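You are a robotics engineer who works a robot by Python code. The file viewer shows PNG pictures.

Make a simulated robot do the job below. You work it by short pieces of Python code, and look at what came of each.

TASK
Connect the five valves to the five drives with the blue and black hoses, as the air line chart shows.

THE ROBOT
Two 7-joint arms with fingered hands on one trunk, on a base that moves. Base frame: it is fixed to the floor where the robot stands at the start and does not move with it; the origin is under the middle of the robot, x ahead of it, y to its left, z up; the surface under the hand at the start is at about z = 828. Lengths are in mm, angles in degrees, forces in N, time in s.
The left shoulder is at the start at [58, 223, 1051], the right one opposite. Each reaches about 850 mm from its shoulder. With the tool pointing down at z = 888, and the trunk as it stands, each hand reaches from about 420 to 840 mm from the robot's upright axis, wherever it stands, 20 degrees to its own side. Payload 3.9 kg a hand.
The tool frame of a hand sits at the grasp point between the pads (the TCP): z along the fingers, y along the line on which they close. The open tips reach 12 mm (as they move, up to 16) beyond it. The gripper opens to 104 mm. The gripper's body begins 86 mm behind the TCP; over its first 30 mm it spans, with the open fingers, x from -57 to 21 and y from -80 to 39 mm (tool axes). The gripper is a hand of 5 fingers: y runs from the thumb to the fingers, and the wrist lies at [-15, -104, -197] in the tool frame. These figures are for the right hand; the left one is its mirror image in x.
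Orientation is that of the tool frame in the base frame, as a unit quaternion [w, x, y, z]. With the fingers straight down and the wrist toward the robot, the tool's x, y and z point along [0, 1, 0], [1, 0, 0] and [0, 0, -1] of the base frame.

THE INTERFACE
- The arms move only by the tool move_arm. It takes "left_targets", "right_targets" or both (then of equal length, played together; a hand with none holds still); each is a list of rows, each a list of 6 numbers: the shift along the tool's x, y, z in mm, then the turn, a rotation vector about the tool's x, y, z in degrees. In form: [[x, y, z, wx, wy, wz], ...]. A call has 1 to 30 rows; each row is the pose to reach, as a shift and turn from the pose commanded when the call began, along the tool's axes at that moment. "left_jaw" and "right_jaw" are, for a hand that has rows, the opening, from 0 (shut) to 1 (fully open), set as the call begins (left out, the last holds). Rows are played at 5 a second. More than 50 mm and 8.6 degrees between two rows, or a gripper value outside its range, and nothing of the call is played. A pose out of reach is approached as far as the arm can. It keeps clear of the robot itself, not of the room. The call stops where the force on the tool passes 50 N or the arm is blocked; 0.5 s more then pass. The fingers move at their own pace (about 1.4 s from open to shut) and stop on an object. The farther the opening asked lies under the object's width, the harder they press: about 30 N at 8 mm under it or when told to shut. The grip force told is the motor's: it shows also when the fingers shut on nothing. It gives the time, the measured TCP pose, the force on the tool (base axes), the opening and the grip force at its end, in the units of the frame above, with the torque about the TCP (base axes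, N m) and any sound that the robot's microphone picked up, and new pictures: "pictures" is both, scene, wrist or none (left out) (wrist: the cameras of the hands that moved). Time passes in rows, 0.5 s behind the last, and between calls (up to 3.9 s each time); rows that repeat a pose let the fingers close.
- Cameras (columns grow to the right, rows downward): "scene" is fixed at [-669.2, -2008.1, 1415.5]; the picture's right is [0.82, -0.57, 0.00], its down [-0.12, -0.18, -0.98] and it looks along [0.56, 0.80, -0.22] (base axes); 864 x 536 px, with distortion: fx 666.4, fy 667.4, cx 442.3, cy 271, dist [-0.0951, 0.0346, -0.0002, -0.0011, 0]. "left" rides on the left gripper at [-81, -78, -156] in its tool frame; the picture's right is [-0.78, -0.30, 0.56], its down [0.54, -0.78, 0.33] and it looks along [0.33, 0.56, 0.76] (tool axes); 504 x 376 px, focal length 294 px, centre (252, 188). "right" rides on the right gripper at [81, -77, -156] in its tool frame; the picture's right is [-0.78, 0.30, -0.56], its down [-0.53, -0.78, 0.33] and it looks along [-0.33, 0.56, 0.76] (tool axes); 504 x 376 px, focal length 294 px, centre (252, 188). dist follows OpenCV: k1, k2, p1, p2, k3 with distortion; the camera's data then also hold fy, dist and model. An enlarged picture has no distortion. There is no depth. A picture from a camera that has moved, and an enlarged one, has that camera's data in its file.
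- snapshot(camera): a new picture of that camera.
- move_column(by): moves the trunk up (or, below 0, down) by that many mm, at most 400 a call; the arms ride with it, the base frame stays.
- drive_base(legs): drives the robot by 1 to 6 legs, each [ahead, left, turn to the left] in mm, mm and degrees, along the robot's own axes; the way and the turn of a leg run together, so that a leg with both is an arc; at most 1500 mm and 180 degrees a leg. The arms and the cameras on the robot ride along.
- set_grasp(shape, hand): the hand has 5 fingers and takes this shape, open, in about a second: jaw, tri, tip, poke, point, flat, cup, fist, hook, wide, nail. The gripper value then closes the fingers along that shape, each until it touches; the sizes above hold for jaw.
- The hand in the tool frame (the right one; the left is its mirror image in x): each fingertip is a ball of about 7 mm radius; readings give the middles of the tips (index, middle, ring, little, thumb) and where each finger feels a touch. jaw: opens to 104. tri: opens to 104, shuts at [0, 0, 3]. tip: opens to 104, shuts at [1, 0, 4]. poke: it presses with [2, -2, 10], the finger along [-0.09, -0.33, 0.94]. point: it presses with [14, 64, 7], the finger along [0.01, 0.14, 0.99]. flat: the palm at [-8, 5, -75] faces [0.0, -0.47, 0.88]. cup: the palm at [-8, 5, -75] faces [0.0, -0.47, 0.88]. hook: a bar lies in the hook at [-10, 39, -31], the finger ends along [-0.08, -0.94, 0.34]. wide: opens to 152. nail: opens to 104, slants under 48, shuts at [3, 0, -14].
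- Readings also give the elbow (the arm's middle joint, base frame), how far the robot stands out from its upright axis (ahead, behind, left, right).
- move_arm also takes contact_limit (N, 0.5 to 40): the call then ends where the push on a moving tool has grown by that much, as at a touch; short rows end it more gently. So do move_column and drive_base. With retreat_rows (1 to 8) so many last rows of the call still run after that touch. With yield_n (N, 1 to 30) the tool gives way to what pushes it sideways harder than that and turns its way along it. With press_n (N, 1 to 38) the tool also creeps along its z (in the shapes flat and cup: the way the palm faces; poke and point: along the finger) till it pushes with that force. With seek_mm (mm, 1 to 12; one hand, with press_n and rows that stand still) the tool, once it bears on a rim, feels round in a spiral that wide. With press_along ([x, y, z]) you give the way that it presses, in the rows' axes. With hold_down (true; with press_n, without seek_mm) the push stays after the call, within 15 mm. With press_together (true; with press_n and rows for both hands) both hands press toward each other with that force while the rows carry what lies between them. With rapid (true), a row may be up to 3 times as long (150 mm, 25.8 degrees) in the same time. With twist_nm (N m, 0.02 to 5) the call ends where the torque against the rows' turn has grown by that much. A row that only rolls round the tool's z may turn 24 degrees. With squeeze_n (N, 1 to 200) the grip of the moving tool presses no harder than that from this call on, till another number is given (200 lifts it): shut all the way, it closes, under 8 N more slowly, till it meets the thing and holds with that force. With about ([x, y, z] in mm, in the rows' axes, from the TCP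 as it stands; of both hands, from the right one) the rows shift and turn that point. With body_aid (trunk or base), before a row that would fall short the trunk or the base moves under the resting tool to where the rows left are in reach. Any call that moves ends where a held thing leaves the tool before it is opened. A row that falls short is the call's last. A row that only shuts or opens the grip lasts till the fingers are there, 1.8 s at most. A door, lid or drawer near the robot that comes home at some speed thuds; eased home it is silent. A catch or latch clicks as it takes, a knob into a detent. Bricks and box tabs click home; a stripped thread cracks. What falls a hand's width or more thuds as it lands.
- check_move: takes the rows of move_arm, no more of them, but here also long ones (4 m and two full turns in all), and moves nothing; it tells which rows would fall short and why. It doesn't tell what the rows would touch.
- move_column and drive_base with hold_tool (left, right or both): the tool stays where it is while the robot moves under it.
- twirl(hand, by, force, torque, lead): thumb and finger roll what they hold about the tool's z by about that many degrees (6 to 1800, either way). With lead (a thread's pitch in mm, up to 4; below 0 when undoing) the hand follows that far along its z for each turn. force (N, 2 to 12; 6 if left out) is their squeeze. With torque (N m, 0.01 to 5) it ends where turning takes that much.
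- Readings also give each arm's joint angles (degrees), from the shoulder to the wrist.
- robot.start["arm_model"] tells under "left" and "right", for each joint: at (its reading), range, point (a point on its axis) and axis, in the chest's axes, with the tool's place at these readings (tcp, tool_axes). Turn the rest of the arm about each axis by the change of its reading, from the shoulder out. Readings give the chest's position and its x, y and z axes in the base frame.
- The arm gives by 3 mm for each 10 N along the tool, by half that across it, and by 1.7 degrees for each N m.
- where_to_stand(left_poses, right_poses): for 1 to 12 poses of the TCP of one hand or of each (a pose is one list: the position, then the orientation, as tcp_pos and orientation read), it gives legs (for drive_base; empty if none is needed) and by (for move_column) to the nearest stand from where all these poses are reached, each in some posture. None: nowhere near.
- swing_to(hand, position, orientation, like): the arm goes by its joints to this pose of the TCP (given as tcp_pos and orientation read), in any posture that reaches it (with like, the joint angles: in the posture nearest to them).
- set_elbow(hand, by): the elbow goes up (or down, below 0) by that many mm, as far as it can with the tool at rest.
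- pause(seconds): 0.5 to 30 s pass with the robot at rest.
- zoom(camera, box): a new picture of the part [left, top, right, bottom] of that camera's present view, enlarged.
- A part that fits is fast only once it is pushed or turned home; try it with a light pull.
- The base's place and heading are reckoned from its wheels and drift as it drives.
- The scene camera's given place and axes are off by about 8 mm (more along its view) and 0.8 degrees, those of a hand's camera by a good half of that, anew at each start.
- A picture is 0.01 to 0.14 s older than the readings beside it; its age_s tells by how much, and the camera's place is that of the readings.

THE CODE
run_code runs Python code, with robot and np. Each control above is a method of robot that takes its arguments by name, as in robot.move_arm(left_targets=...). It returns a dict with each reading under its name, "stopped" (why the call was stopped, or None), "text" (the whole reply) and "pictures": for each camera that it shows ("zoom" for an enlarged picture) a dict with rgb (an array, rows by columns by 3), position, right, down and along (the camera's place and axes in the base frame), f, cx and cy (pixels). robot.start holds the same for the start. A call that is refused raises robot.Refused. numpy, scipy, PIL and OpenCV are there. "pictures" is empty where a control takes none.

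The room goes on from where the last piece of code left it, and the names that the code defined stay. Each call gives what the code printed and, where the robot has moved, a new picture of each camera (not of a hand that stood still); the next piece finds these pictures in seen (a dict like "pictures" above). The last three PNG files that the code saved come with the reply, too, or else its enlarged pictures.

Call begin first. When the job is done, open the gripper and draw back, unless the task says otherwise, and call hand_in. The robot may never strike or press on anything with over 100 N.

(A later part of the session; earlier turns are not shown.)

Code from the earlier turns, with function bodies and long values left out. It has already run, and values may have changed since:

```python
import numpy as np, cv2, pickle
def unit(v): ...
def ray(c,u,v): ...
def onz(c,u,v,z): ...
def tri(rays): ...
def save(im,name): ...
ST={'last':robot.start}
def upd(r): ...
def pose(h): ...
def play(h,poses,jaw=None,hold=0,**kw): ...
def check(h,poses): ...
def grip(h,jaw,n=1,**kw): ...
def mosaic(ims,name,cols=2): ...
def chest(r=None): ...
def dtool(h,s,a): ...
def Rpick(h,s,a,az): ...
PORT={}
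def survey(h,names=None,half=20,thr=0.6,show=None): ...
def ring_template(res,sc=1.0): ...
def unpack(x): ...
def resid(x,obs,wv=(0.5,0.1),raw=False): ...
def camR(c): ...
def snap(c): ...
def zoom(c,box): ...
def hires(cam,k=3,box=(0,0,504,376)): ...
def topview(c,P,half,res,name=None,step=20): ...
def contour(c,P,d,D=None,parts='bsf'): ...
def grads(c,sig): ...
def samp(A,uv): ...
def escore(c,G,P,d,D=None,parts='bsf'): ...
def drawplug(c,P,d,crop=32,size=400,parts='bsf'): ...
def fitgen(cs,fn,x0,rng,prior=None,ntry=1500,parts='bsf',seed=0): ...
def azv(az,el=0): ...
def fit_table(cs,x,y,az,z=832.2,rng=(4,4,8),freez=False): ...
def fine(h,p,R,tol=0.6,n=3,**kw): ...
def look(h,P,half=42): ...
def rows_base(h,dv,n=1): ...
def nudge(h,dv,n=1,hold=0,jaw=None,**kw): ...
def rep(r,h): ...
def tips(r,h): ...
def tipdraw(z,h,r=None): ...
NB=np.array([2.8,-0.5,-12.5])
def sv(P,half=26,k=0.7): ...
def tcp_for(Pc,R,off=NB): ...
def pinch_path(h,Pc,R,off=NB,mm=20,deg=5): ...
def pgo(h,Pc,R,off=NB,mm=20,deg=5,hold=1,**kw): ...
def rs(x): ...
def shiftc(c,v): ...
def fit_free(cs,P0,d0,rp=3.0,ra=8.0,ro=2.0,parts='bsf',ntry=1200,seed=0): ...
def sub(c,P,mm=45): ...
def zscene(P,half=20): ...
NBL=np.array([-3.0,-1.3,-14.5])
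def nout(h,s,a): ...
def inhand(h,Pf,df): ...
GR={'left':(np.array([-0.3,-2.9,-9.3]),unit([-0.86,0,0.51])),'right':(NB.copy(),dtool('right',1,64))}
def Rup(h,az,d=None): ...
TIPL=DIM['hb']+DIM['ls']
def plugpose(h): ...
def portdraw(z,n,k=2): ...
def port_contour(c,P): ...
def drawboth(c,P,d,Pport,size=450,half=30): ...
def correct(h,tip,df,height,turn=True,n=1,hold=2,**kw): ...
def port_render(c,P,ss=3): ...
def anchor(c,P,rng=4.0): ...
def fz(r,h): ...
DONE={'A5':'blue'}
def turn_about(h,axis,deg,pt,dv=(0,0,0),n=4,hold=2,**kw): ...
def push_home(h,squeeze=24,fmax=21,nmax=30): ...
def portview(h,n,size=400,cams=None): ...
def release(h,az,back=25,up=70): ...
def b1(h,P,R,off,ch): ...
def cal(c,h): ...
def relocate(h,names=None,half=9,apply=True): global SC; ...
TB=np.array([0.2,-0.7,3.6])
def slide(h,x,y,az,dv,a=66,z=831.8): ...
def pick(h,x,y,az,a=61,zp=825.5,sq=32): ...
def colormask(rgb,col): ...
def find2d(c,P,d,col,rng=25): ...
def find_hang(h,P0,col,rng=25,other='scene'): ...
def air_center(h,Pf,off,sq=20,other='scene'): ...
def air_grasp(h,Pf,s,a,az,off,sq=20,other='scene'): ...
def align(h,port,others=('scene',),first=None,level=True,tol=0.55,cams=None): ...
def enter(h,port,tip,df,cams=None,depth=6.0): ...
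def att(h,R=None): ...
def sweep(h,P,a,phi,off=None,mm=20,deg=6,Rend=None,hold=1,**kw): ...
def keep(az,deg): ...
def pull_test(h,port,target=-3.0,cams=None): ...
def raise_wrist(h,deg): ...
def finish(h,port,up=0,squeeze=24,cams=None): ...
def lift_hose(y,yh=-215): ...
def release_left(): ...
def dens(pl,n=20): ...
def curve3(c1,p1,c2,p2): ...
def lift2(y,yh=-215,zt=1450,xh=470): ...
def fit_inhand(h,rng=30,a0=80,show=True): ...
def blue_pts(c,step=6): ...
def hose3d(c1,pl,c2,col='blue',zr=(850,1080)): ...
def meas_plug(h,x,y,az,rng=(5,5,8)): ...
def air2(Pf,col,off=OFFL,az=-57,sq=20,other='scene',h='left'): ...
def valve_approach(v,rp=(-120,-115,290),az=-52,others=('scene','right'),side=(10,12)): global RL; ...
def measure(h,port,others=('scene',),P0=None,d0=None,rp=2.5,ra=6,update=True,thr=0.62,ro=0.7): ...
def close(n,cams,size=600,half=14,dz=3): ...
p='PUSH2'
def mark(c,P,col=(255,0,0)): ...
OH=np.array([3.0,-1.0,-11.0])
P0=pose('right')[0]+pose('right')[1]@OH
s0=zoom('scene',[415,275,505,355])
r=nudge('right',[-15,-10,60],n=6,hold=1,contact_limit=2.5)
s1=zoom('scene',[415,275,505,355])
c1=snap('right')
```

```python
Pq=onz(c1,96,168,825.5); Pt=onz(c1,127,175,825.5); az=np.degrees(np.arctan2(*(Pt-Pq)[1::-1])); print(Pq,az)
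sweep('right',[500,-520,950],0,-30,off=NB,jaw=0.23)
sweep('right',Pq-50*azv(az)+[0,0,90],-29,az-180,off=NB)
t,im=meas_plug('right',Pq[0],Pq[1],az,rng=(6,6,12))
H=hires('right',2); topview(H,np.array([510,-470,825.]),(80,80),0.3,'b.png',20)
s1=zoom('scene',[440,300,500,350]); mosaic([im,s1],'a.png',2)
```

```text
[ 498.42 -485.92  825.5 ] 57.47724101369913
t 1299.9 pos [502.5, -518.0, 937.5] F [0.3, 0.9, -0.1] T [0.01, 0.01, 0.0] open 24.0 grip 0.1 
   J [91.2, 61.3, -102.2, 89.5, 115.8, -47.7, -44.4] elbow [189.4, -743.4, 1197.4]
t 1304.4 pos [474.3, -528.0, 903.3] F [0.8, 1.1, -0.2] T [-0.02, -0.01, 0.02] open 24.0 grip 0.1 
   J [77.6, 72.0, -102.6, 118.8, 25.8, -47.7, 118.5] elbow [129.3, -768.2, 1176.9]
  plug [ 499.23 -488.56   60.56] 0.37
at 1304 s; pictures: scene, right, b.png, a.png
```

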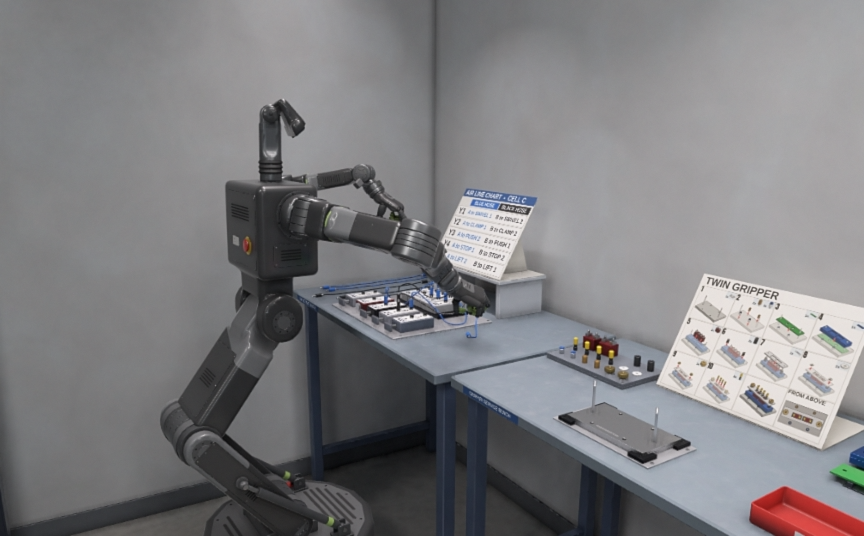

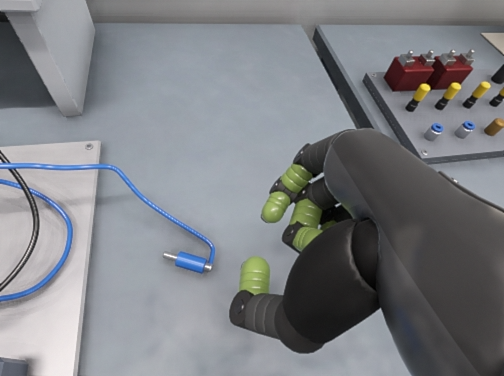

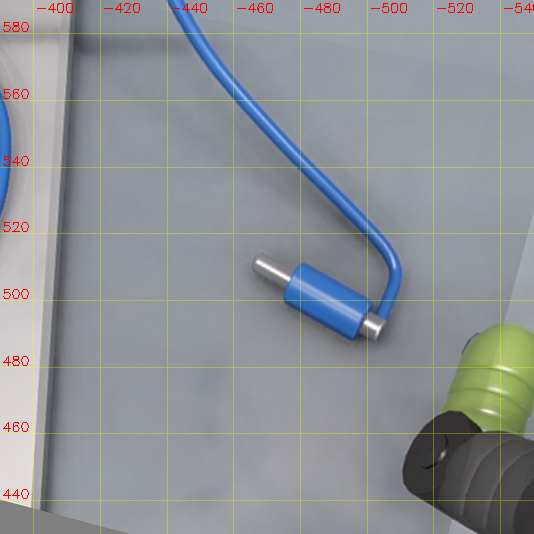

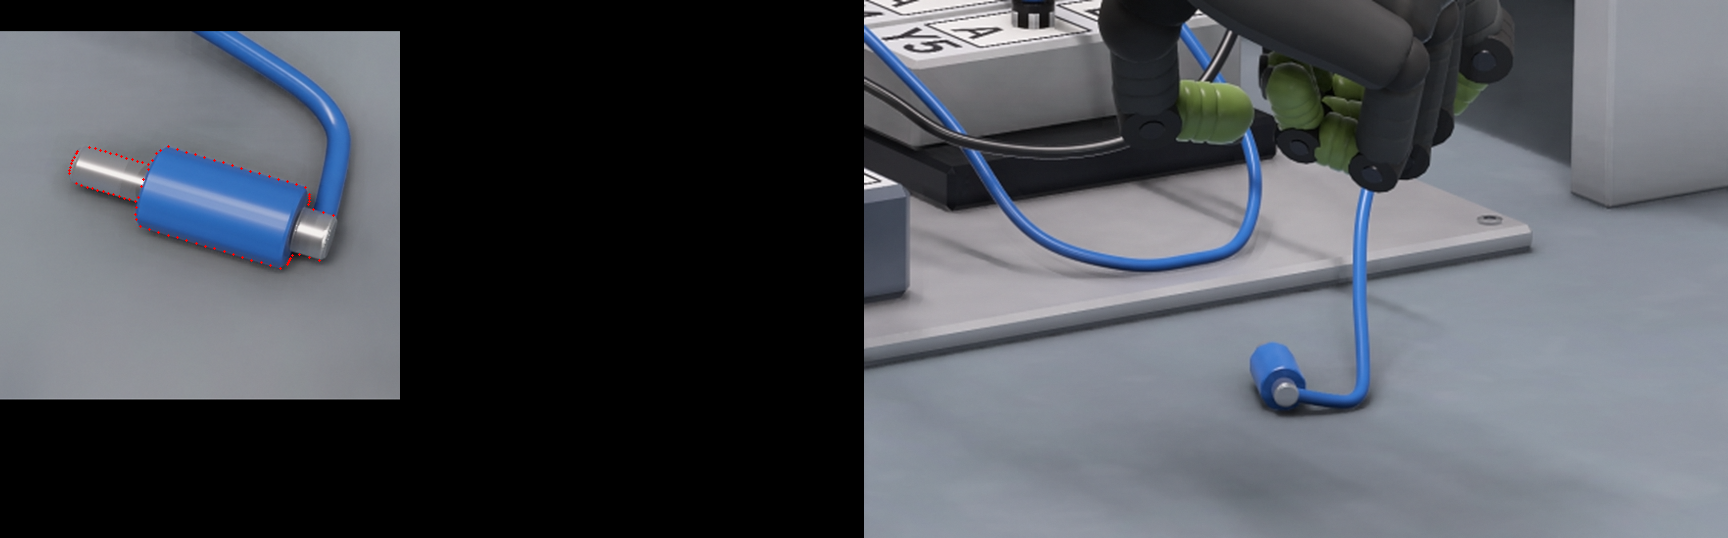

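```python
upd(robot.set_grasp(shape='tip',hand='right'))
Fp=np.array([t[0],t[1],830.0])-16*azv(t[2]); az0=t[2]
Rr=Rpick('right',1,70,az0); P=Fp+26*azv(az0)
pgo('right',P+[0,0,28],Rr,off=TB,jaw=0.23,hold=3)
r=play('right',pinch_path('right',P,Rr,TB,mm=4),contact_limit=3); rep(r,'right'); c0=snap('right')
ps=[]
for th in np.arange(az0+5,196,5):
    R_=Rpick('right',1,70,th); ps.append((Fp+26*azv(th)-R_@TB,R_))
print(check('right',ps).split('\n')[0])
r=play('right',ps[:14],contact_limit=5); rep(r,'right'); c1=snap('right')
mosaic([c0,c1],'a.png',2)
```

```text
t 1307.7 pos [504.9, -480.9, 860.5] F [0.13, 0.11, 0.14] T [0.01, 0.0, 0.01] open 20.5 grip 0.1 
   J [76.2, 56.6, -103.1, 109.7, 27.8, -56.6, 115.0] elbow [204.1, -727.7, 1154.9]
t 1309.5 pos [502.6, -479.6, 832.2] F [0.2, -0.7, 0.4] T [-0.03, 0.0, 0.0] open 24.7 grip 0.0 
every row is in reach
t 1314.7 pos [476.4, -483.7, 835.9] F [0.7, 0.1, 0.5] T [0.0, -0.02, 0.02] open 24.7 grip 0.1
at 1315 s; pictures: scene, right, a.png
```

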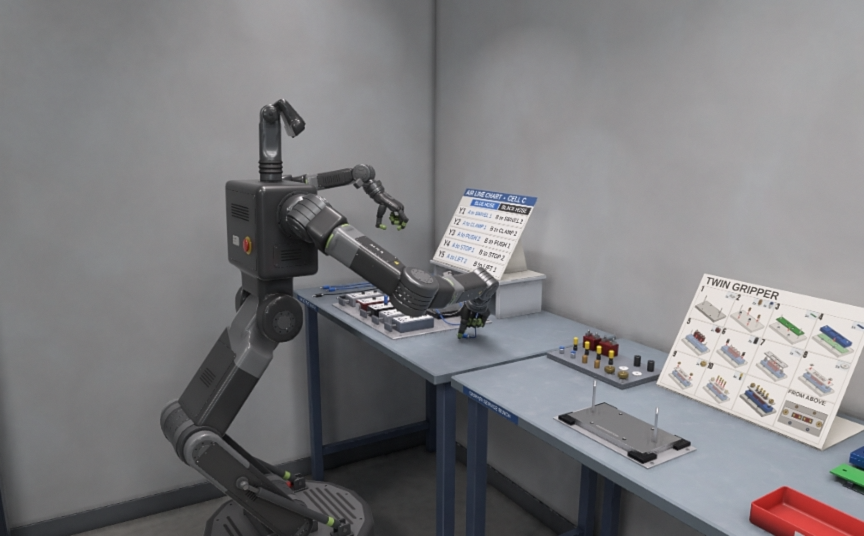

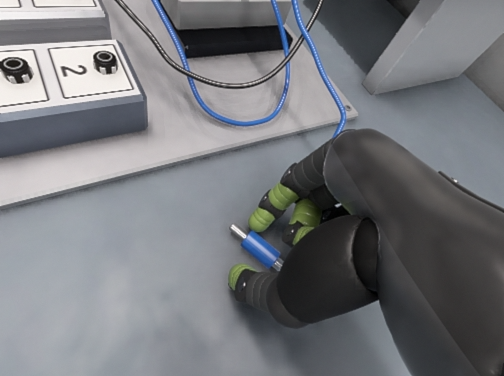

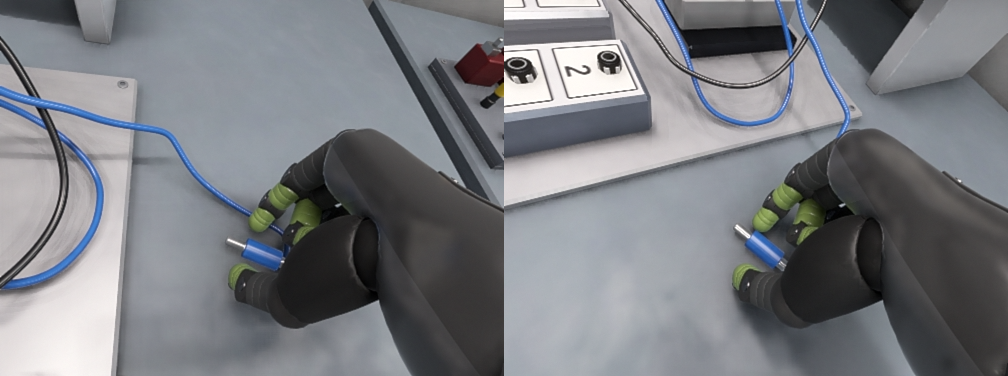

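```python
r=play('right',ps[14:],contact_limit=5); rep(r,'right'); c0=snap('right')
r=nudge('right',[0,4,0],n=1); r=nudge('right',[0,0,35],n=3,hold=1)
sweep('right',[500,-505,910],-25,-10,off=NB); c1=snap('right')
mosaic([c0,c1],'a.png',2)
H=hires('right',2); topview(H,np.array([480,-490,825.]),(80,80),0.3,'b.png',20)
```

```text
t 1318.0 pos [468.6, -507.0, 832.1] F [0.5, 0.0, 4.2] T [-0.07, -0.03, -0.01] open 24.0 grip 0.1 
t 1321.3 pos [498.9, -505.9, 897.9] F [-0.2, -0.5, 0.2] T [-0.01, 0.0, 0.02] open 25.6 grip 0.1 
   J [63.7, 33.9, -52.3, 45.2, 101.9, -99.1, -64.5] elbow [269.6, -630.7, 1092.7]
at 1321 s; pictures: scene, right, a.png, b.png
```

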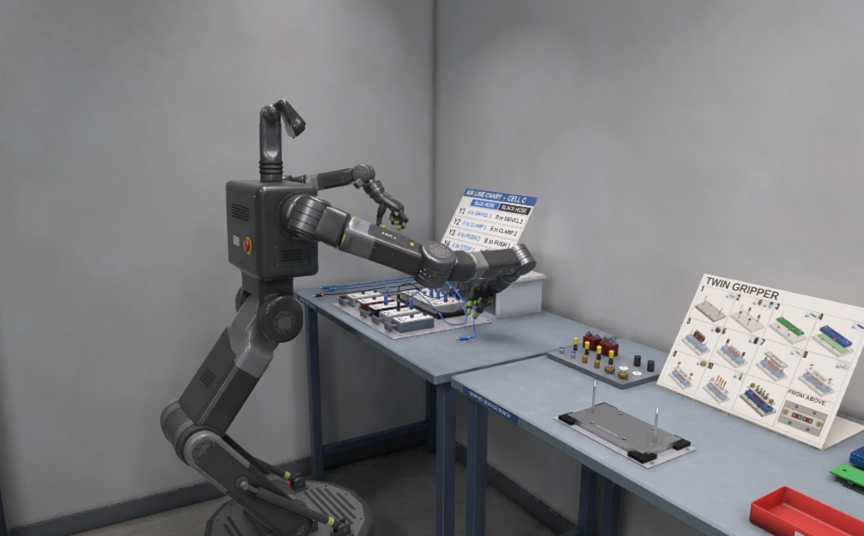

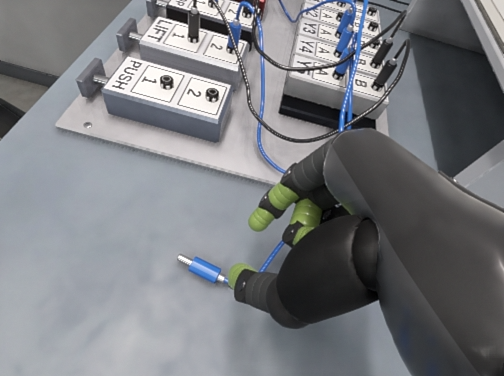

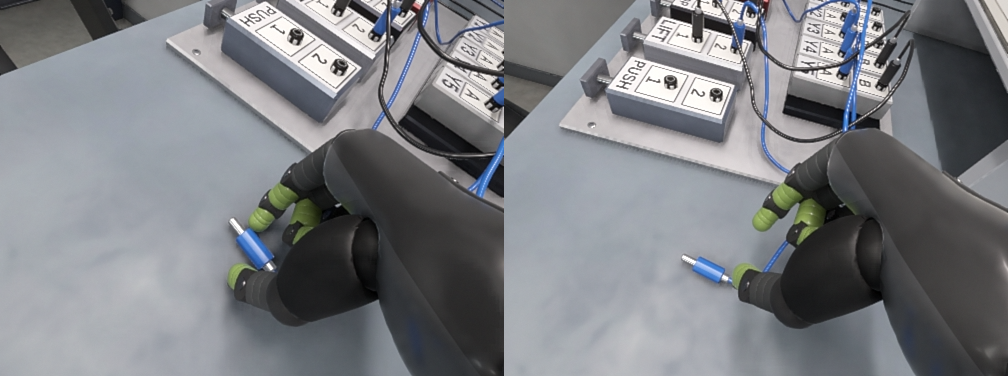

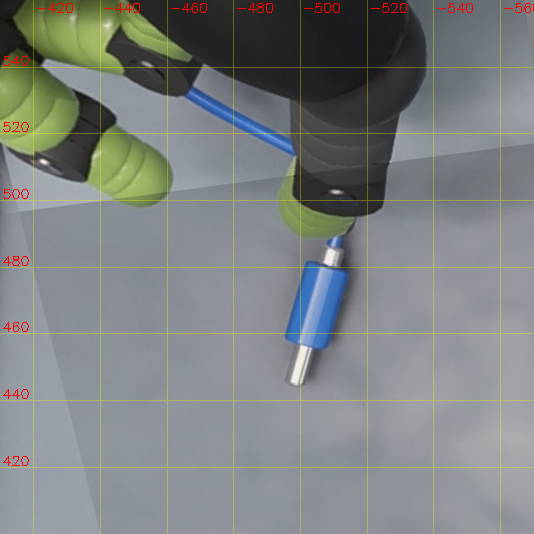

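```python
t,im=meas_plug('right',469,-505,164); pick('right',*t,sq=28)
```

```text
plug [ 469.1  -505.22  164.12] 0.45
t 1324.2 pos [506.2, -515.8, 861.8] F [0.09, -0.39, -0.26] T [0.0, 0.0, 0.0] open 31.0 grip 0.1 
   J [64.3, 28.8, -52.5, 29.7, 100.4, -98.2, -68.5] elbow [284.5, -605.7, 1088.1]
  plug [ 470.82 -505.91  164.22] 0.44
t 1329.8 pos [469.2, -503.0, 814.3] F [-0.3, -0.5, 0.8] T [-0.02, -0.07, 0.0] open 24.6 grip 0.0 ["stopped in row 13 (right hand): the force on the tool changed by as much as was asked; the commanded pose now lies on the row's line, as far along as the tool got"]
   tips [1.7, 20.0, -14.5] [2.5, -20.3, -15.0] touch None
  height over plan 1.1
t 1333.0 pos [469.7, -502.3, 813.5] F [-0.18, 0.18, 2.77] T [-0.02, -0.11, 0.02] open 7.1 grip 5.1 
   tips [4.0, 9.3, -13.8] [2.5, -13.2, -15.0] touch [[2.8, 5.5, -12.9], None, None, None, [3.5, -7.6, -14.2]]
t 1336.2 pos [468.8, -502.5, 828.7] F [-0.1, -0.13, 0.01] T [0.03, 0.0, 0.0] open 4.1 grip 28.2 
   tips [4.3, 8.1, -13.1] [2.5, -12.2, -15.2] touch [[3.0, 4.0, -11.0], None, None, None, [3.5, -7.5, -11.1]]
at 1336 s; pictures: scene, right, a.png
```

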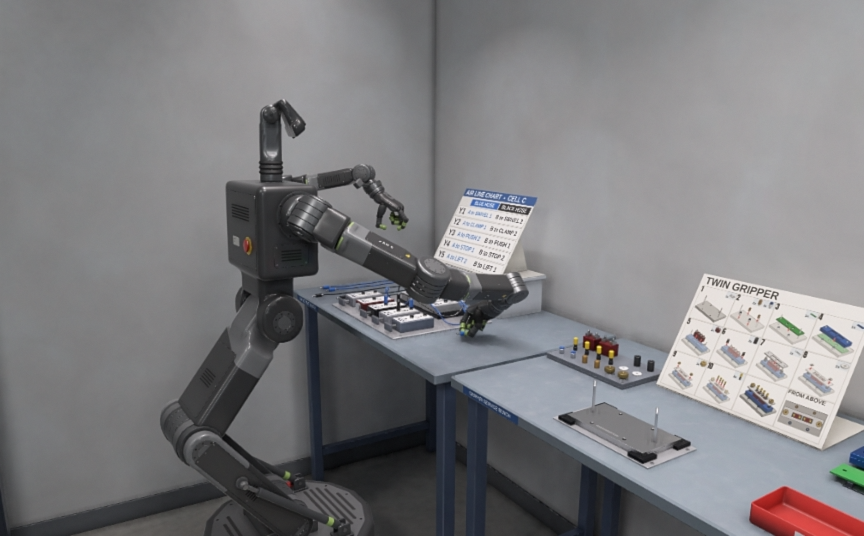

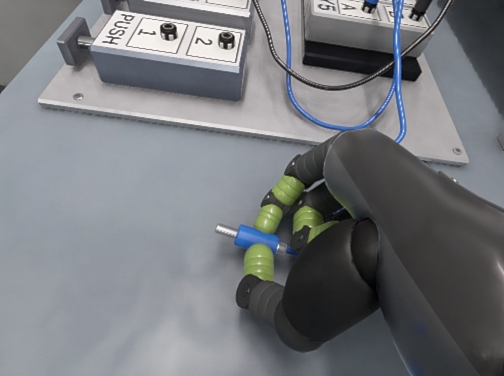

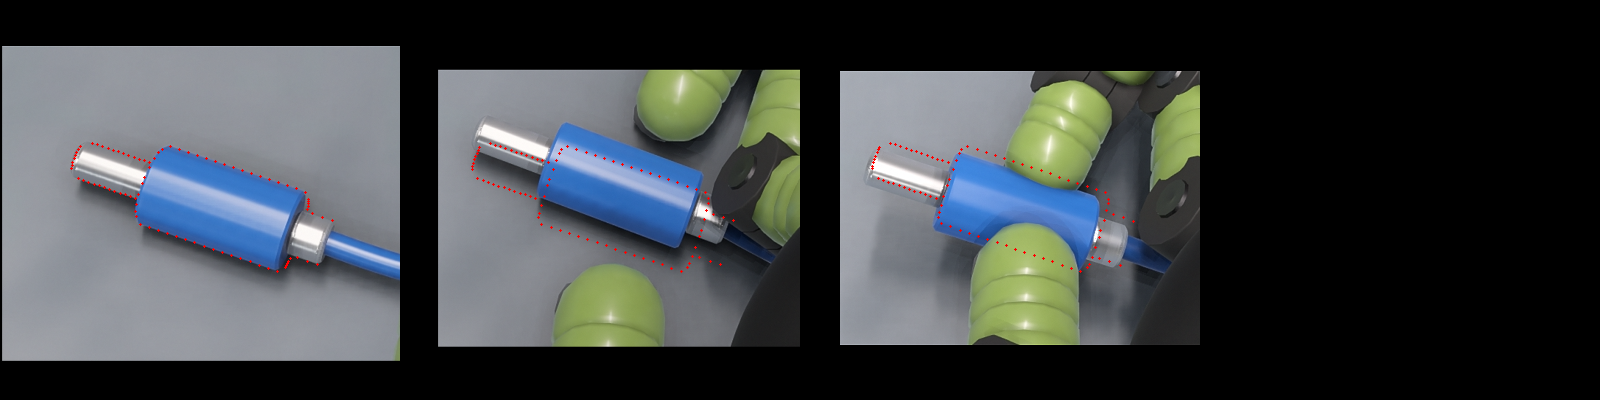

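```python
sweep('right',[475,-470,910],-10,-10,mm=12)
sweep('right',[475,-440,990],40,-3)
sweep('right',[445,-385,980],62,-3)
sweep('left',[520,-10,1050],10,30,off=NBL); sweep('left',[540,-40,1030],57,-75,off=NBL,jaw=0.3)
t_,im=fit_inhand('right',a0=63); GR['right']=(t_[:3],unit(dtool('right',1,t_[3])+[0,np.tan(np.radians(t_[4])),0]))
sweep('right',PORT[p]+[-12,-12,TIPL+35],62,-3,mm=10,contact_limit=4)
m=measure('right',p,others=('left',),rp=4,ra=12); mosaic(m[2]+[im],'a.png',3)
```

```text
t 1338.1 pos [478.3, -469.3, 897.6] F [-0.4, -0.3, 0.8] T [-0.01, 0.02, -0.01] open 4.1 grip 27.9 
   J [54.0, 43.9, -49.1, 76.5, 98.3, -83.0, -55.6] elbow [220.0, -679.9, 1068.1]
t 1340.5 pos [484.5, -437.0, 983.8] F [0.0, 0.2, 0.3] T [-0.01, -0.01, -0.02] open 3.7 grip 27.6 
   J [43.7, 60.2, -44.2, 118.1, 71.1, -49.6, -53.8] elbow [143.9, -740.1, 1088.2]
t 1342.4 pos [458.6, -382.9, 978.0] F [0.4, -0.6, -0.5] T [-0.01, -0.01, 0.02] open 3.6 grip 28.2 
   J [25.6, 54.9, -41.7, 131.5, 27.1, -39.4, -39.0] elbow [110.6, -724.7, 1030.6]
t 1345.2 pos [527.1, -8.8, 1036.1] F [0.3, -0.9, 0.0] T [0.01, 0.01, 0.04] open 37.8 grip 0.0 
   J [88.9, 57.0, -82.3, 96.5, 94.9, -57.9, -25.2] elbow [211.7, 249.3, 1203.6]
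t 1349.9 pos [541.2, -53.5, 1025.0] F [0.4, -0.8, -0.4] T [-0.01, 0.01, -0.01] open 31.6 grip 0.0 
   J [76.9, 31.1, -65.0, 40.2, 132.1, -109.7, -166.4] elbow [299.4, 137.9, 1145.6]
  inhand [  4.55  -2.72 -10.16  65.9   -1.37] 0.51
t 1352.8 pos [435.7, -354.4, 929.4] F [0.1, -0.4, -0.5] T [0.02, -0.03, -0.02] open 3.6 grip 27.8 
   J [17.4, 48.1, -43.9, 130.8, 14.4, -39.7, -38.2] elbow [93.9, -696.4, 989.7]
  meas tip [-19.45 -14.04  33.68] dir [-0.17 -0.05 -0.98] off 0.03 [0.45, 0.26] anch [(0.86, array([ 0.9, -0.4,  2.3])), (0.82, array([ 1.7, -0.4, -0.1]))] | tool [  4.86  -2.25 -11.75] a=71.3
at 1353 s; pictures: scene, right, left, a.png
```

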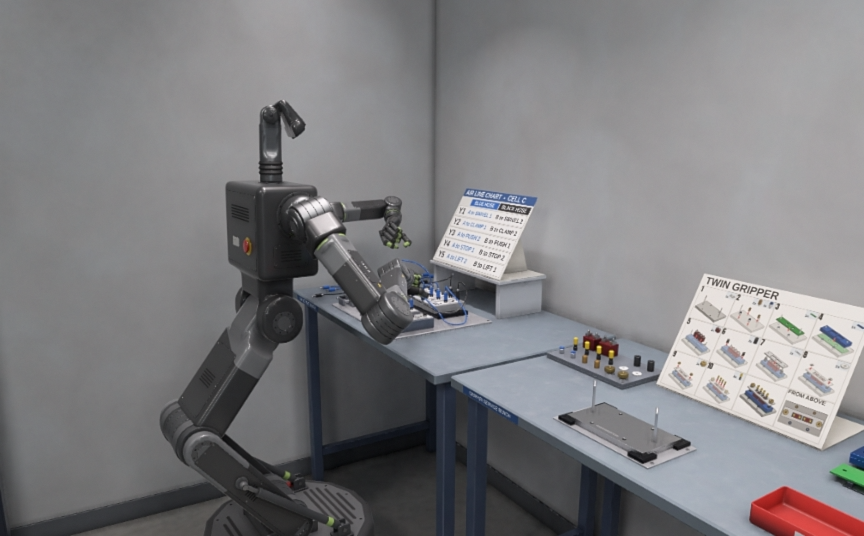

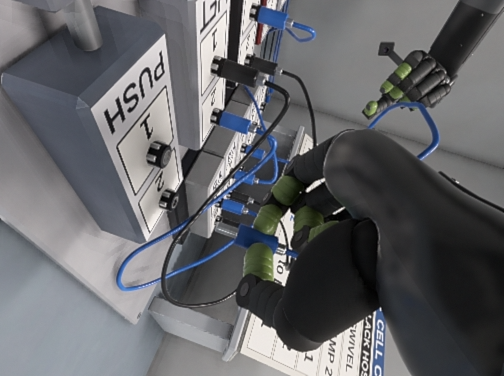

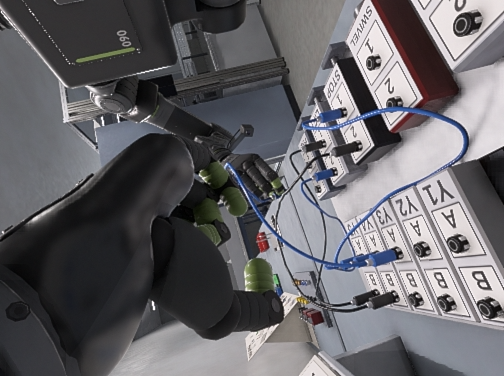

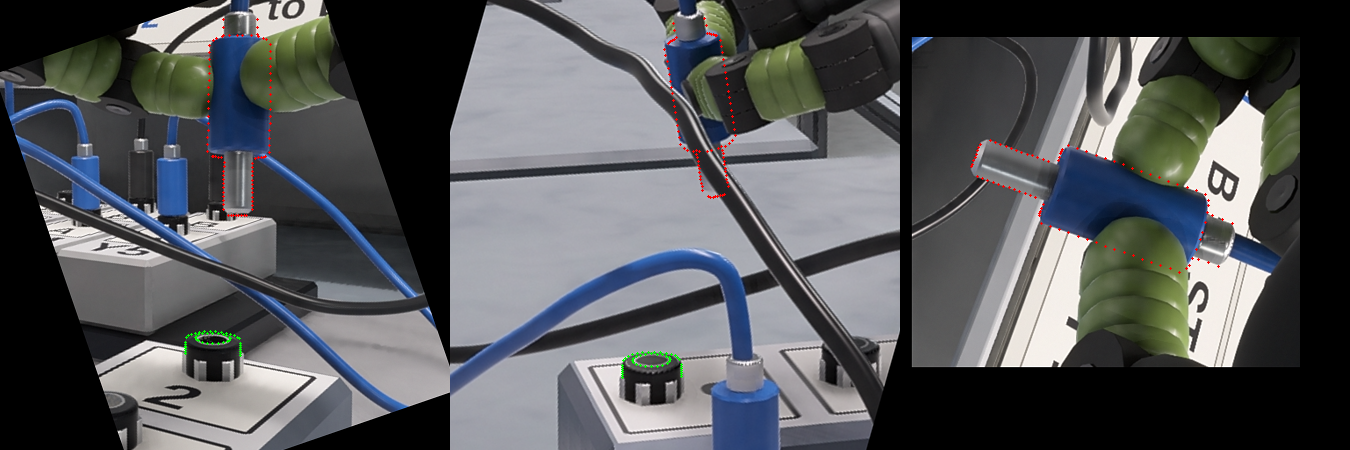

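```python
sweep('right',PORT[p]+[2,0,TIPL+12],67,-3,mm=6,contact_limit=4,hold=2)
m=measure('right',p,others=('left',),rp=3,ra=8); mosaic(m[2],'b.png',2)
tip,df,ims=align('right',p,others=('left',),first=m,level=keep(-3,4.5)); print(snap('right')['position'],att('right'))
mosaic(ims+close(p,('right','left'),450),'a.png',4)
```

```text
t 1355.2 pos [453.5, -341.7, 907.6] F [-0.08, -0.32, -0.33] T [-0.06, 0.03, -0.03] open 3.6 grip 28.4 
   J [14.5, 43.2, -44.5, 124.3, 6.3, -32.4, -40.3] elbow [87.9, -676.5, 967.9]
  meas tip [ 0.8  -1.37 10.79] dir [-0.08 -0.06 -1.  ] off 1.46 [0.5, 0.33] anch [(0.83, array([ 0.7, -1.5,  0.8])), (0.7, array([ 1.8, -0.3, -0.5]))] | tool [  5.95  -3.18 -11.24] a=71.2
  meas tip [-0.3  -0.06  3.95] dir [-0.06  0.05 -1.  ] off 1.40 [0.39, 0.31] anch [(0.75, array([-0. ,  0.1,  0.5])), (0.71, array([ 1.8, -0.3, -0.4]))] | tool [  4.96  -1.84 -13.6 ] a=70.9
  meas tip [0.45 0.05 3.14] dir [-0.07 -0.03 -1.  ] off 0.24 [0.4, 0.31] anch [(0.78, array([ 0. , -0.1,  0. ])), (0.7, array([ 1.8, -0.4, -0.4]))] | tool [  6.49  -2.29 -12.44] a=71.2
[ 277.44 -407.66  881.3 ] (np.float64(67.29214843651197), np.float64(-2.798407702665884))
at 1357 s; pictures: scene, right, b.png, a.png
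```

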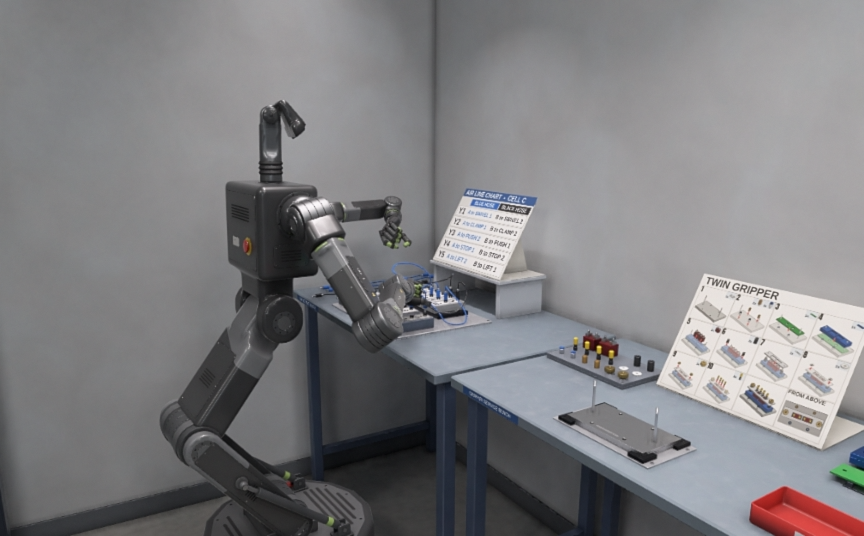

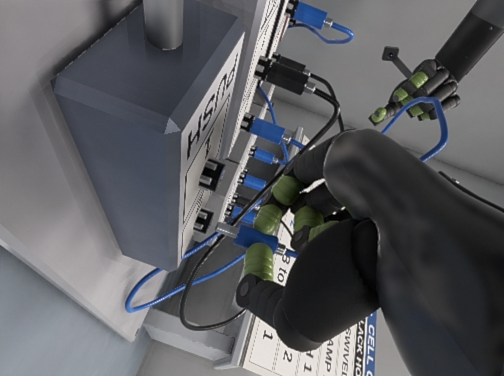

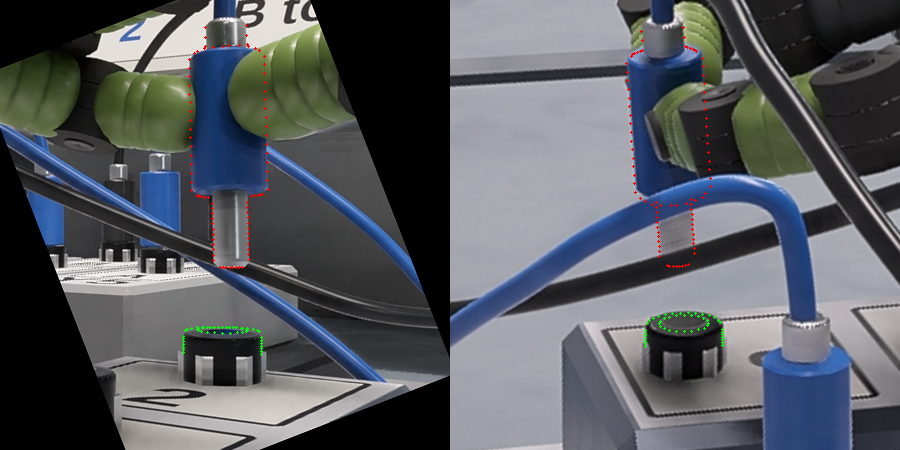

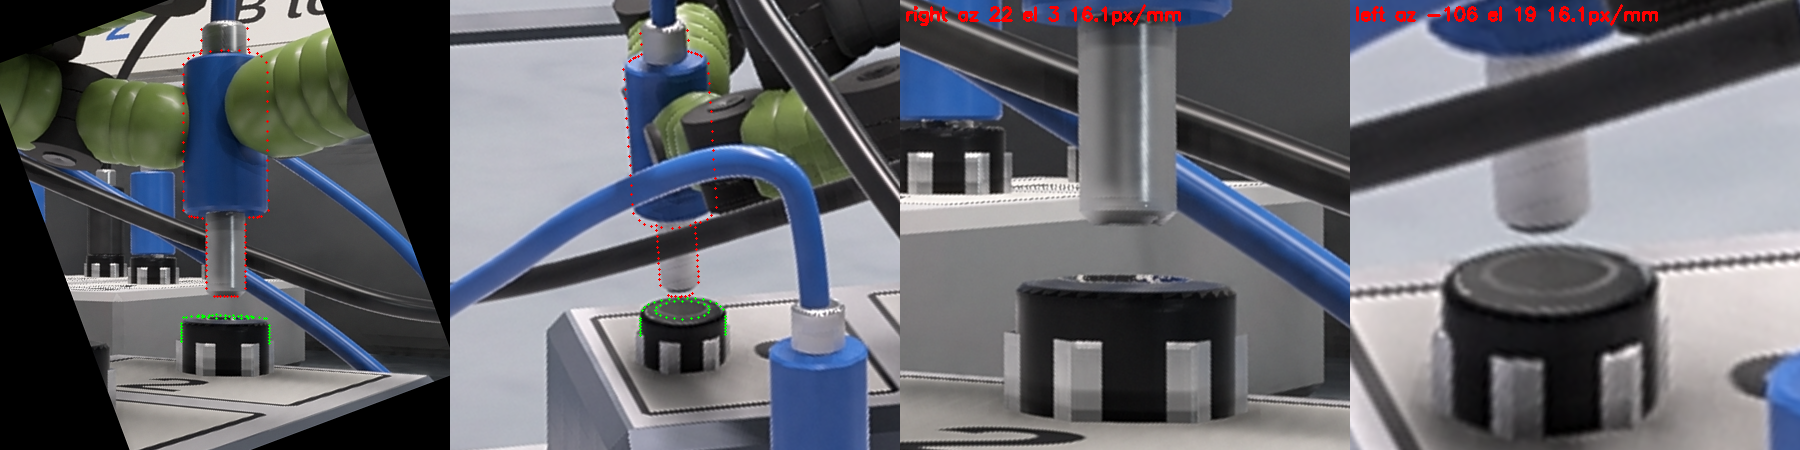

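```python
im2=enter('right',p,tip+[0,0,0.4],df,cams=('right','left'),depth=6.5); mosaic(im2,'a.png',2)
```

```text
enter -1.5:-0.4,0.1,0.2 | 0.5:0.3,0.2,-0.4 | 2.5:-0.8,-0.2,1.2 | 4.5:1.3,1.2,3.0 | 6.5:0.6,0.9,4.4
   tips [4.3, 8.1, -13.1] [2.5, -12.2, -15.2] touch [[3.0, 4.1, -9.8], None, None, None, [2.7, -7.7, -11.1]]
at 1361 s; pictures: scene, right, a.png
```

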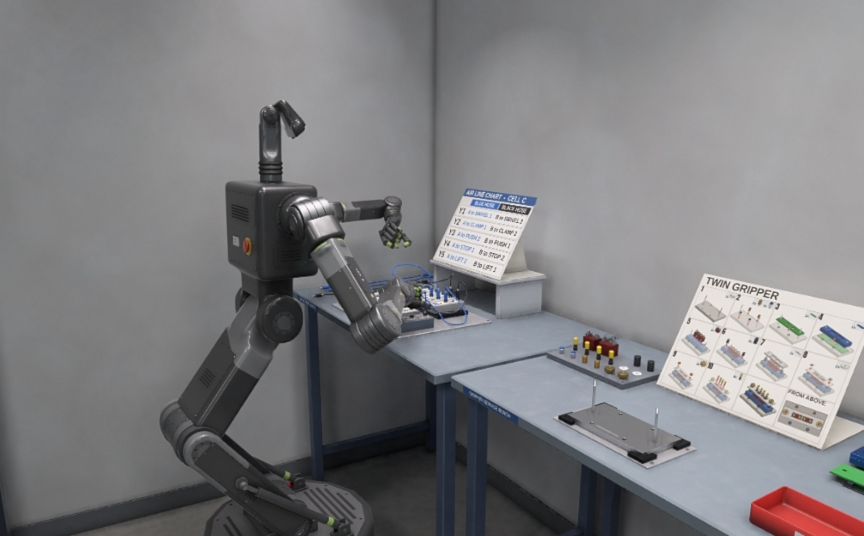

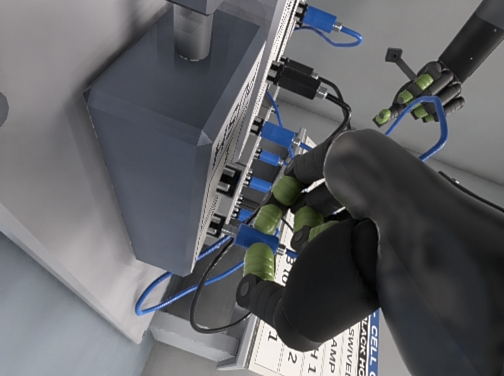

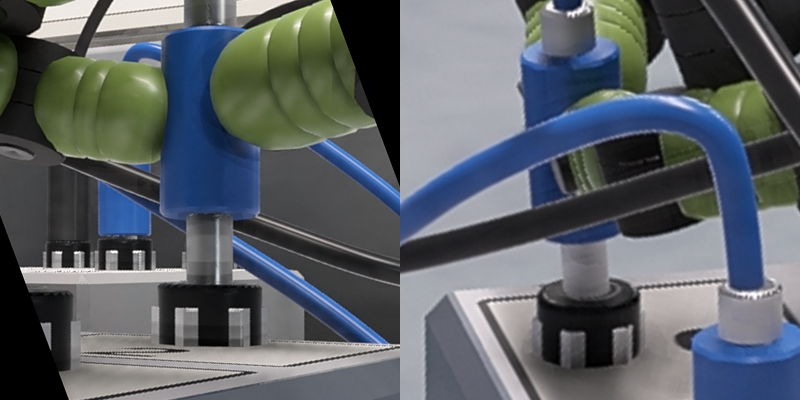

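```python
sn=finish('right',p,up=5,cams=('right','left'))
```

```text
t 1361.9 pos [451.8, -341.8, 889.6] F [-0.14, 1.37, 3.98] T [0.11, 0.0, -0.05] open 3.8 grip 8.0 
t 1363.0 pos [450.9, -341.7, 886.4] F [-0.02, 0.52, 4.97] T [0.01, 0.06, 0.01] open 4.5 grip 7.9 
   tips [3.2, 8.8, -13.5] [2.5, -12.2, -15.2] touch [[2.7, 4.5, -10.5], None, None, None, [2.3, -8.0, -10.5]]
  push 886.1/0.6,0.3,6.8/3.6 | 886.4/-0.8,-1.3,10.1/3.4 | 884.4/-0.8,-0.9,12.0/3.4 | 883.9/-0.0,-0.8,12.6/3.4 | 883.9/-0.1,-0.8,13.5/3.5 | 884.1/-0.7,-0.6,15.6/3.8 | 882.3/-0.7,-0.0,16.2/3.8 | 882.2/0.5,0.4,16.7/3.8 | 879.7/0.2,0.4,17.8/3.8 | 876.8/0.2,1.4,13.9/3.4 | heard: snap
   tips [4.4, 8.9, -12.0] [-1.4, -11.1, -16.4] touch [[3.0, 4.8, -9.1], None, None, None, [1.6, -6.3, -11.2]]
snap True
  pull ['6.4@0.4', '0.3@1.6', '-2.6@2.1', '-6.0@2.6']
pull held True
at 1376 s; pictures: scene, right, a.png
```

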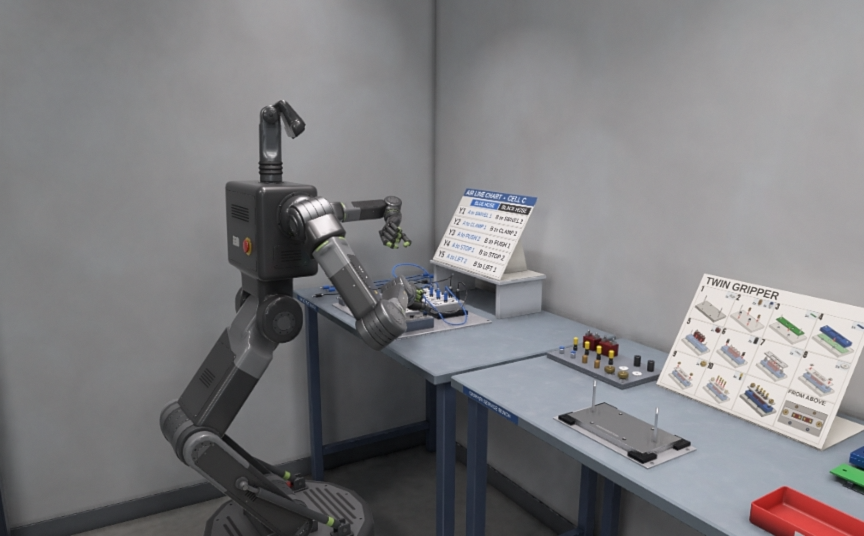

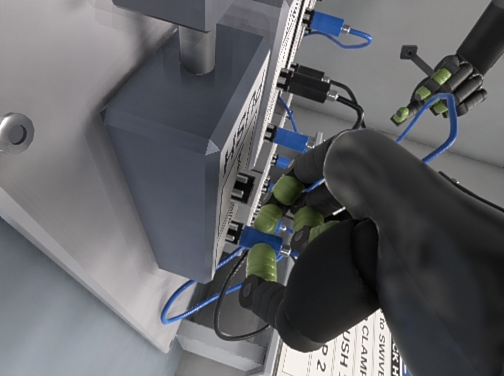

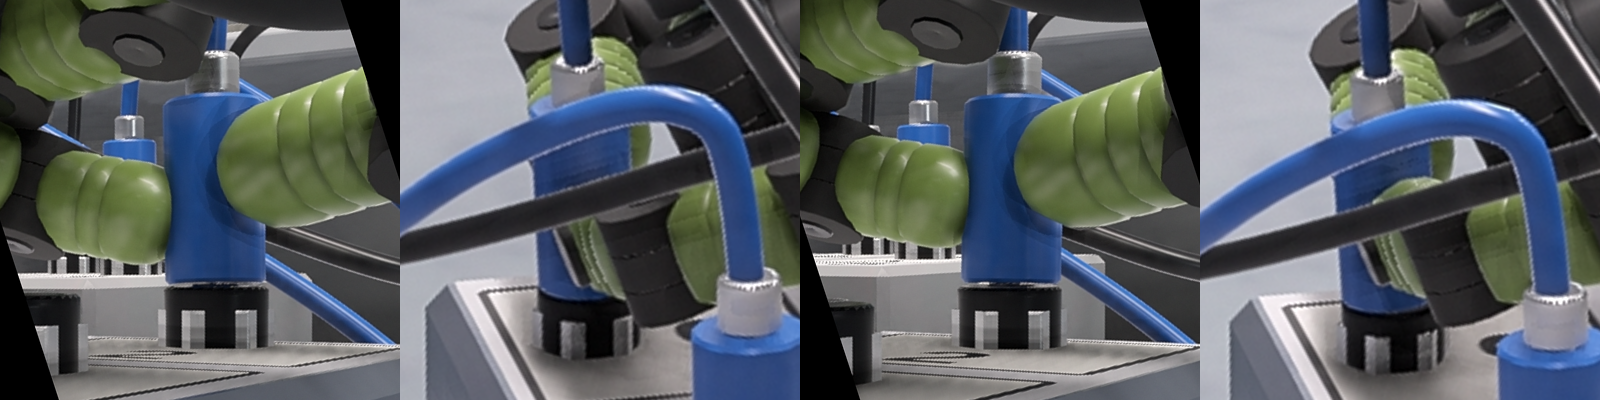

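```python
r=grip('right',0.21,n=3,squeeze_n=200); DONE[p]='blue'
r=nudge('right',[-25,0,10],n=4,contact_limit=5); rep(r,'right')
r=nudge('right',[-10,-70,25],n=6,contact_limit=4); rep(r,'right')
sweep('right',[430,-480,960],40,10,off=NB,mm=12,contact_limit=4)
r=upd(robot.set_elbow(hand='right',by=120)); print(r['right_elbow'],r['right_joint angles'])
sweep('right',[430,-480,1040],10,0,off=NB)
save(zoom('scene',[360,240,500,345])['rgb'],'a.png')
```

```text
t 1378.6 pos [426.2, -343.6, 889.1] F [0.0, 0.3, -1.1] T [0.03, 0.02, 0.02] open 21.5 grip 0.1 
t 1382.3 pos [415.4, -414.3, 913.7] F [-0.1, 0.8, 0.2] T [0.02, 0.0, -0.02] open 21.5 grip 0.1 
t 1386.6 pos [439.8, -476.9, 951.4] F [0.0, 0.2, -0.1] T [-0.01, 0.03, -0.01] open 21.5 grip 0.1 
   J [52.7, 75.3, -65.5, 116.1, 103.6, -34.9, -90.0] elbow [98.7, -775.0, 1155.5]
[112.9, -772.2, 1204.5] [92.5, 75.7, -110.9, 116.2, 115.5, -25.2, -96.9]
t 1390.5 pos [433.6, -480.0, 1028.0] F [-0.4, -0.9, -0.4] T [-0.03, 0.0, -0.01] open 21.5 grip 0.1 
   J [106.4, 65.9, -106.4, 105.0, 122.8, -58.0, -64.6] elbow [164.3, -753.6, 1247.4]
at 1391 s; pictures: scene, right, a.png
```

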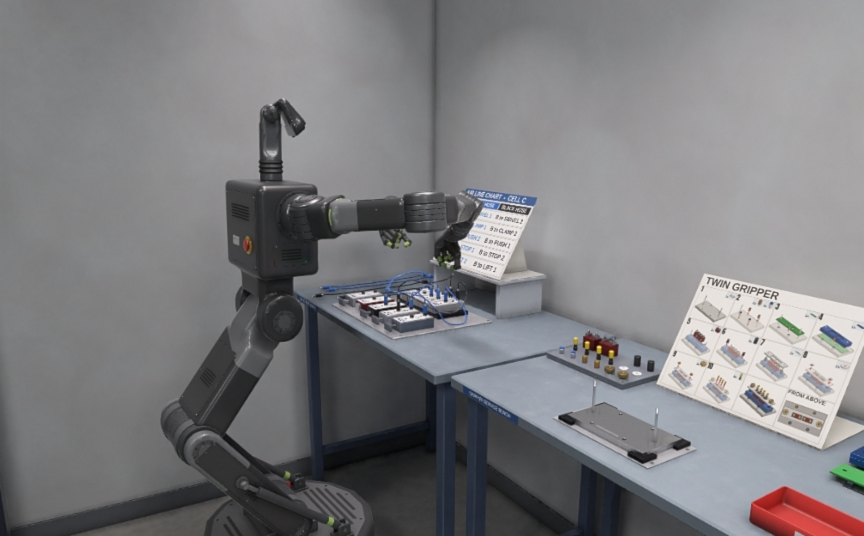

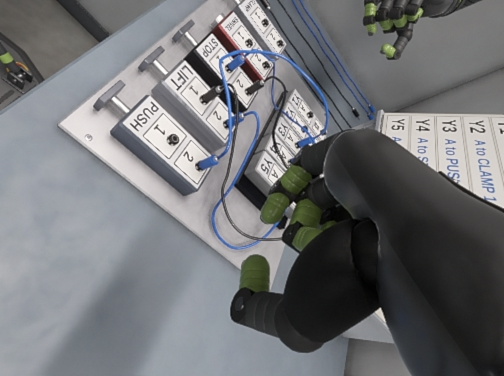

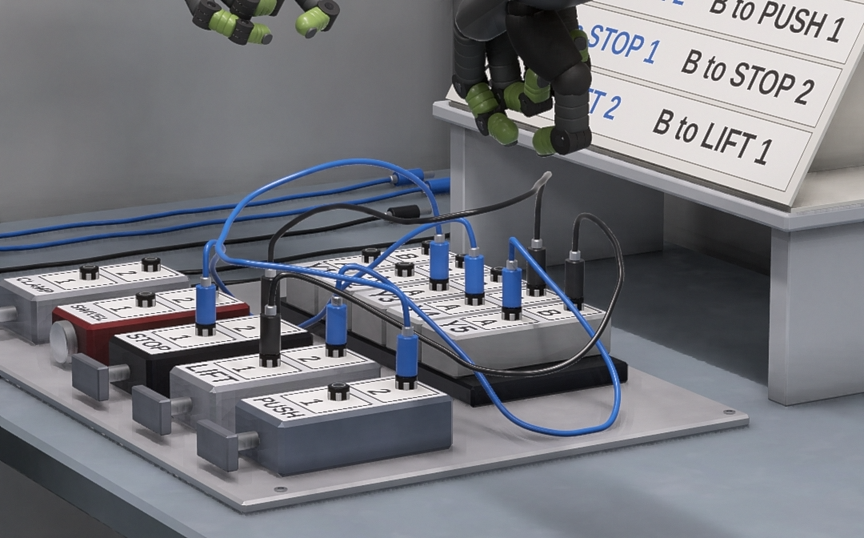

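```python
sweep('left',[520,-10,1060],10,30,off=NBL); sweep('left',[380,110,1080],-10,100,off=NBL)
sweep('left',[330,230,1060],-10,115,off=NBL)
H=hires('left',3); save(H['rgb'],'a.png')
topview(H,np.array([520,170,823.]),(300,200),0.5,'b.png',40)
print(robot.start['left_tcp_pos'],robot.start['left_elbow'],robot.start['left_joint angles'],chest(),ST['last'].get('base'), [k for k in ST['last']])
```

```text
t 1395.2 pos [524.5, -8.0, 1045.0] F [0.1, -0.1, -0.9] T [-0.01, -0.03, 0.01] open 31.6 grip 0.0 
   J [89.5, 57.1, -81.8, 96.8, 95.1, -59.0, -24.8] elbow [210.9, 247.5, 1207.5]
t 1398.5 pos [380.9, 110.2, 1065.6] F [-0.6, 0.2, -0.3] T [0.01, -0.03, 0.0] open 31.6 grip 0.0 
   J [90.0, 92.1, -78.3, 130.4, 73.8, -67.1, 55.1] elbow [20.8, 313.1, 1213.0]
t 1401.0 pos [331.7, 230.5, 1045.9] F [-0.5, 0.1, 0.2] T [0.0, -0.01, 0.0] open 31.6 grip 0.0 
   J [92.4, 109.6, -85.4, 126.4, 73.3, -62.2, 49.4] elbow [-77.5, 298.6, 1213.5]
[601.7, 103.9, 1103.3] [377.7, 289.3, 1076.7] [101.2, 13.4, -40.4, 78.4, 43.8, -114.3, 38.9] (array([ -24.5, -238.5, 1211.6]), array([[ 1.  , -0.  ,  0.02],
       [ 0.  ,  1.  ,  0.  ],
       [-0.02, -0.  ,  1.  ]])) None ['stopped', 'text', 'time', 'left_tcp_pos', 'left_orientation', 'left_force', 'left_ft_torque', 'left_opening', 'left_grip_force', 'left_shape', 'left_fingertips', 'left_joint angles', 'left_elbow', 'right_tcp_pos', 'right_orientation', 'right_force', 'right_ft_torque', 'right_opening', 'right_grip_force', 'right_shape', 'right_fingertips', 'right_joint angles', 'right_elbow', 'trunk travel left (down, up)', 'robot x, y, heading', 'stands out', 'chest position', 'chest axes', 'pictures', 'arm_model', 'left_mean force', 'right_mean force', "left joints allow a turn about the tool's z of", 'right hand out of reach, approached as far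 as the arm can', "right joints allow a turn about the tool's z of", 'the left forearm leant on something, up to 41 N', 'stops so far', 'stopped in row 6 (left hand)', 'the left forearm leant on something, up to 14 N', 'the left forearm leant on something, up to 6 N', 'right_touch', 'stopped in row 4 (right hand)', 'stopped in row 10 (right hand)', 'stopped in row 12 (right hand)', 'stopped in row 13 (right hand)', 'stopped in row 7 (right hand)', 'stopped in row 4 (left hand)', 'left_touch', 'heard', 'stopped in row 14 (right hand)', 'stopped in row 3 (left hand)', 'stopped in row 15 (right hand)', 'stopped in row 8 (left hand)', 'stopped in row 3 (right hand)']
at 1401 s; pictures: scene, left, a.png, b.png
```

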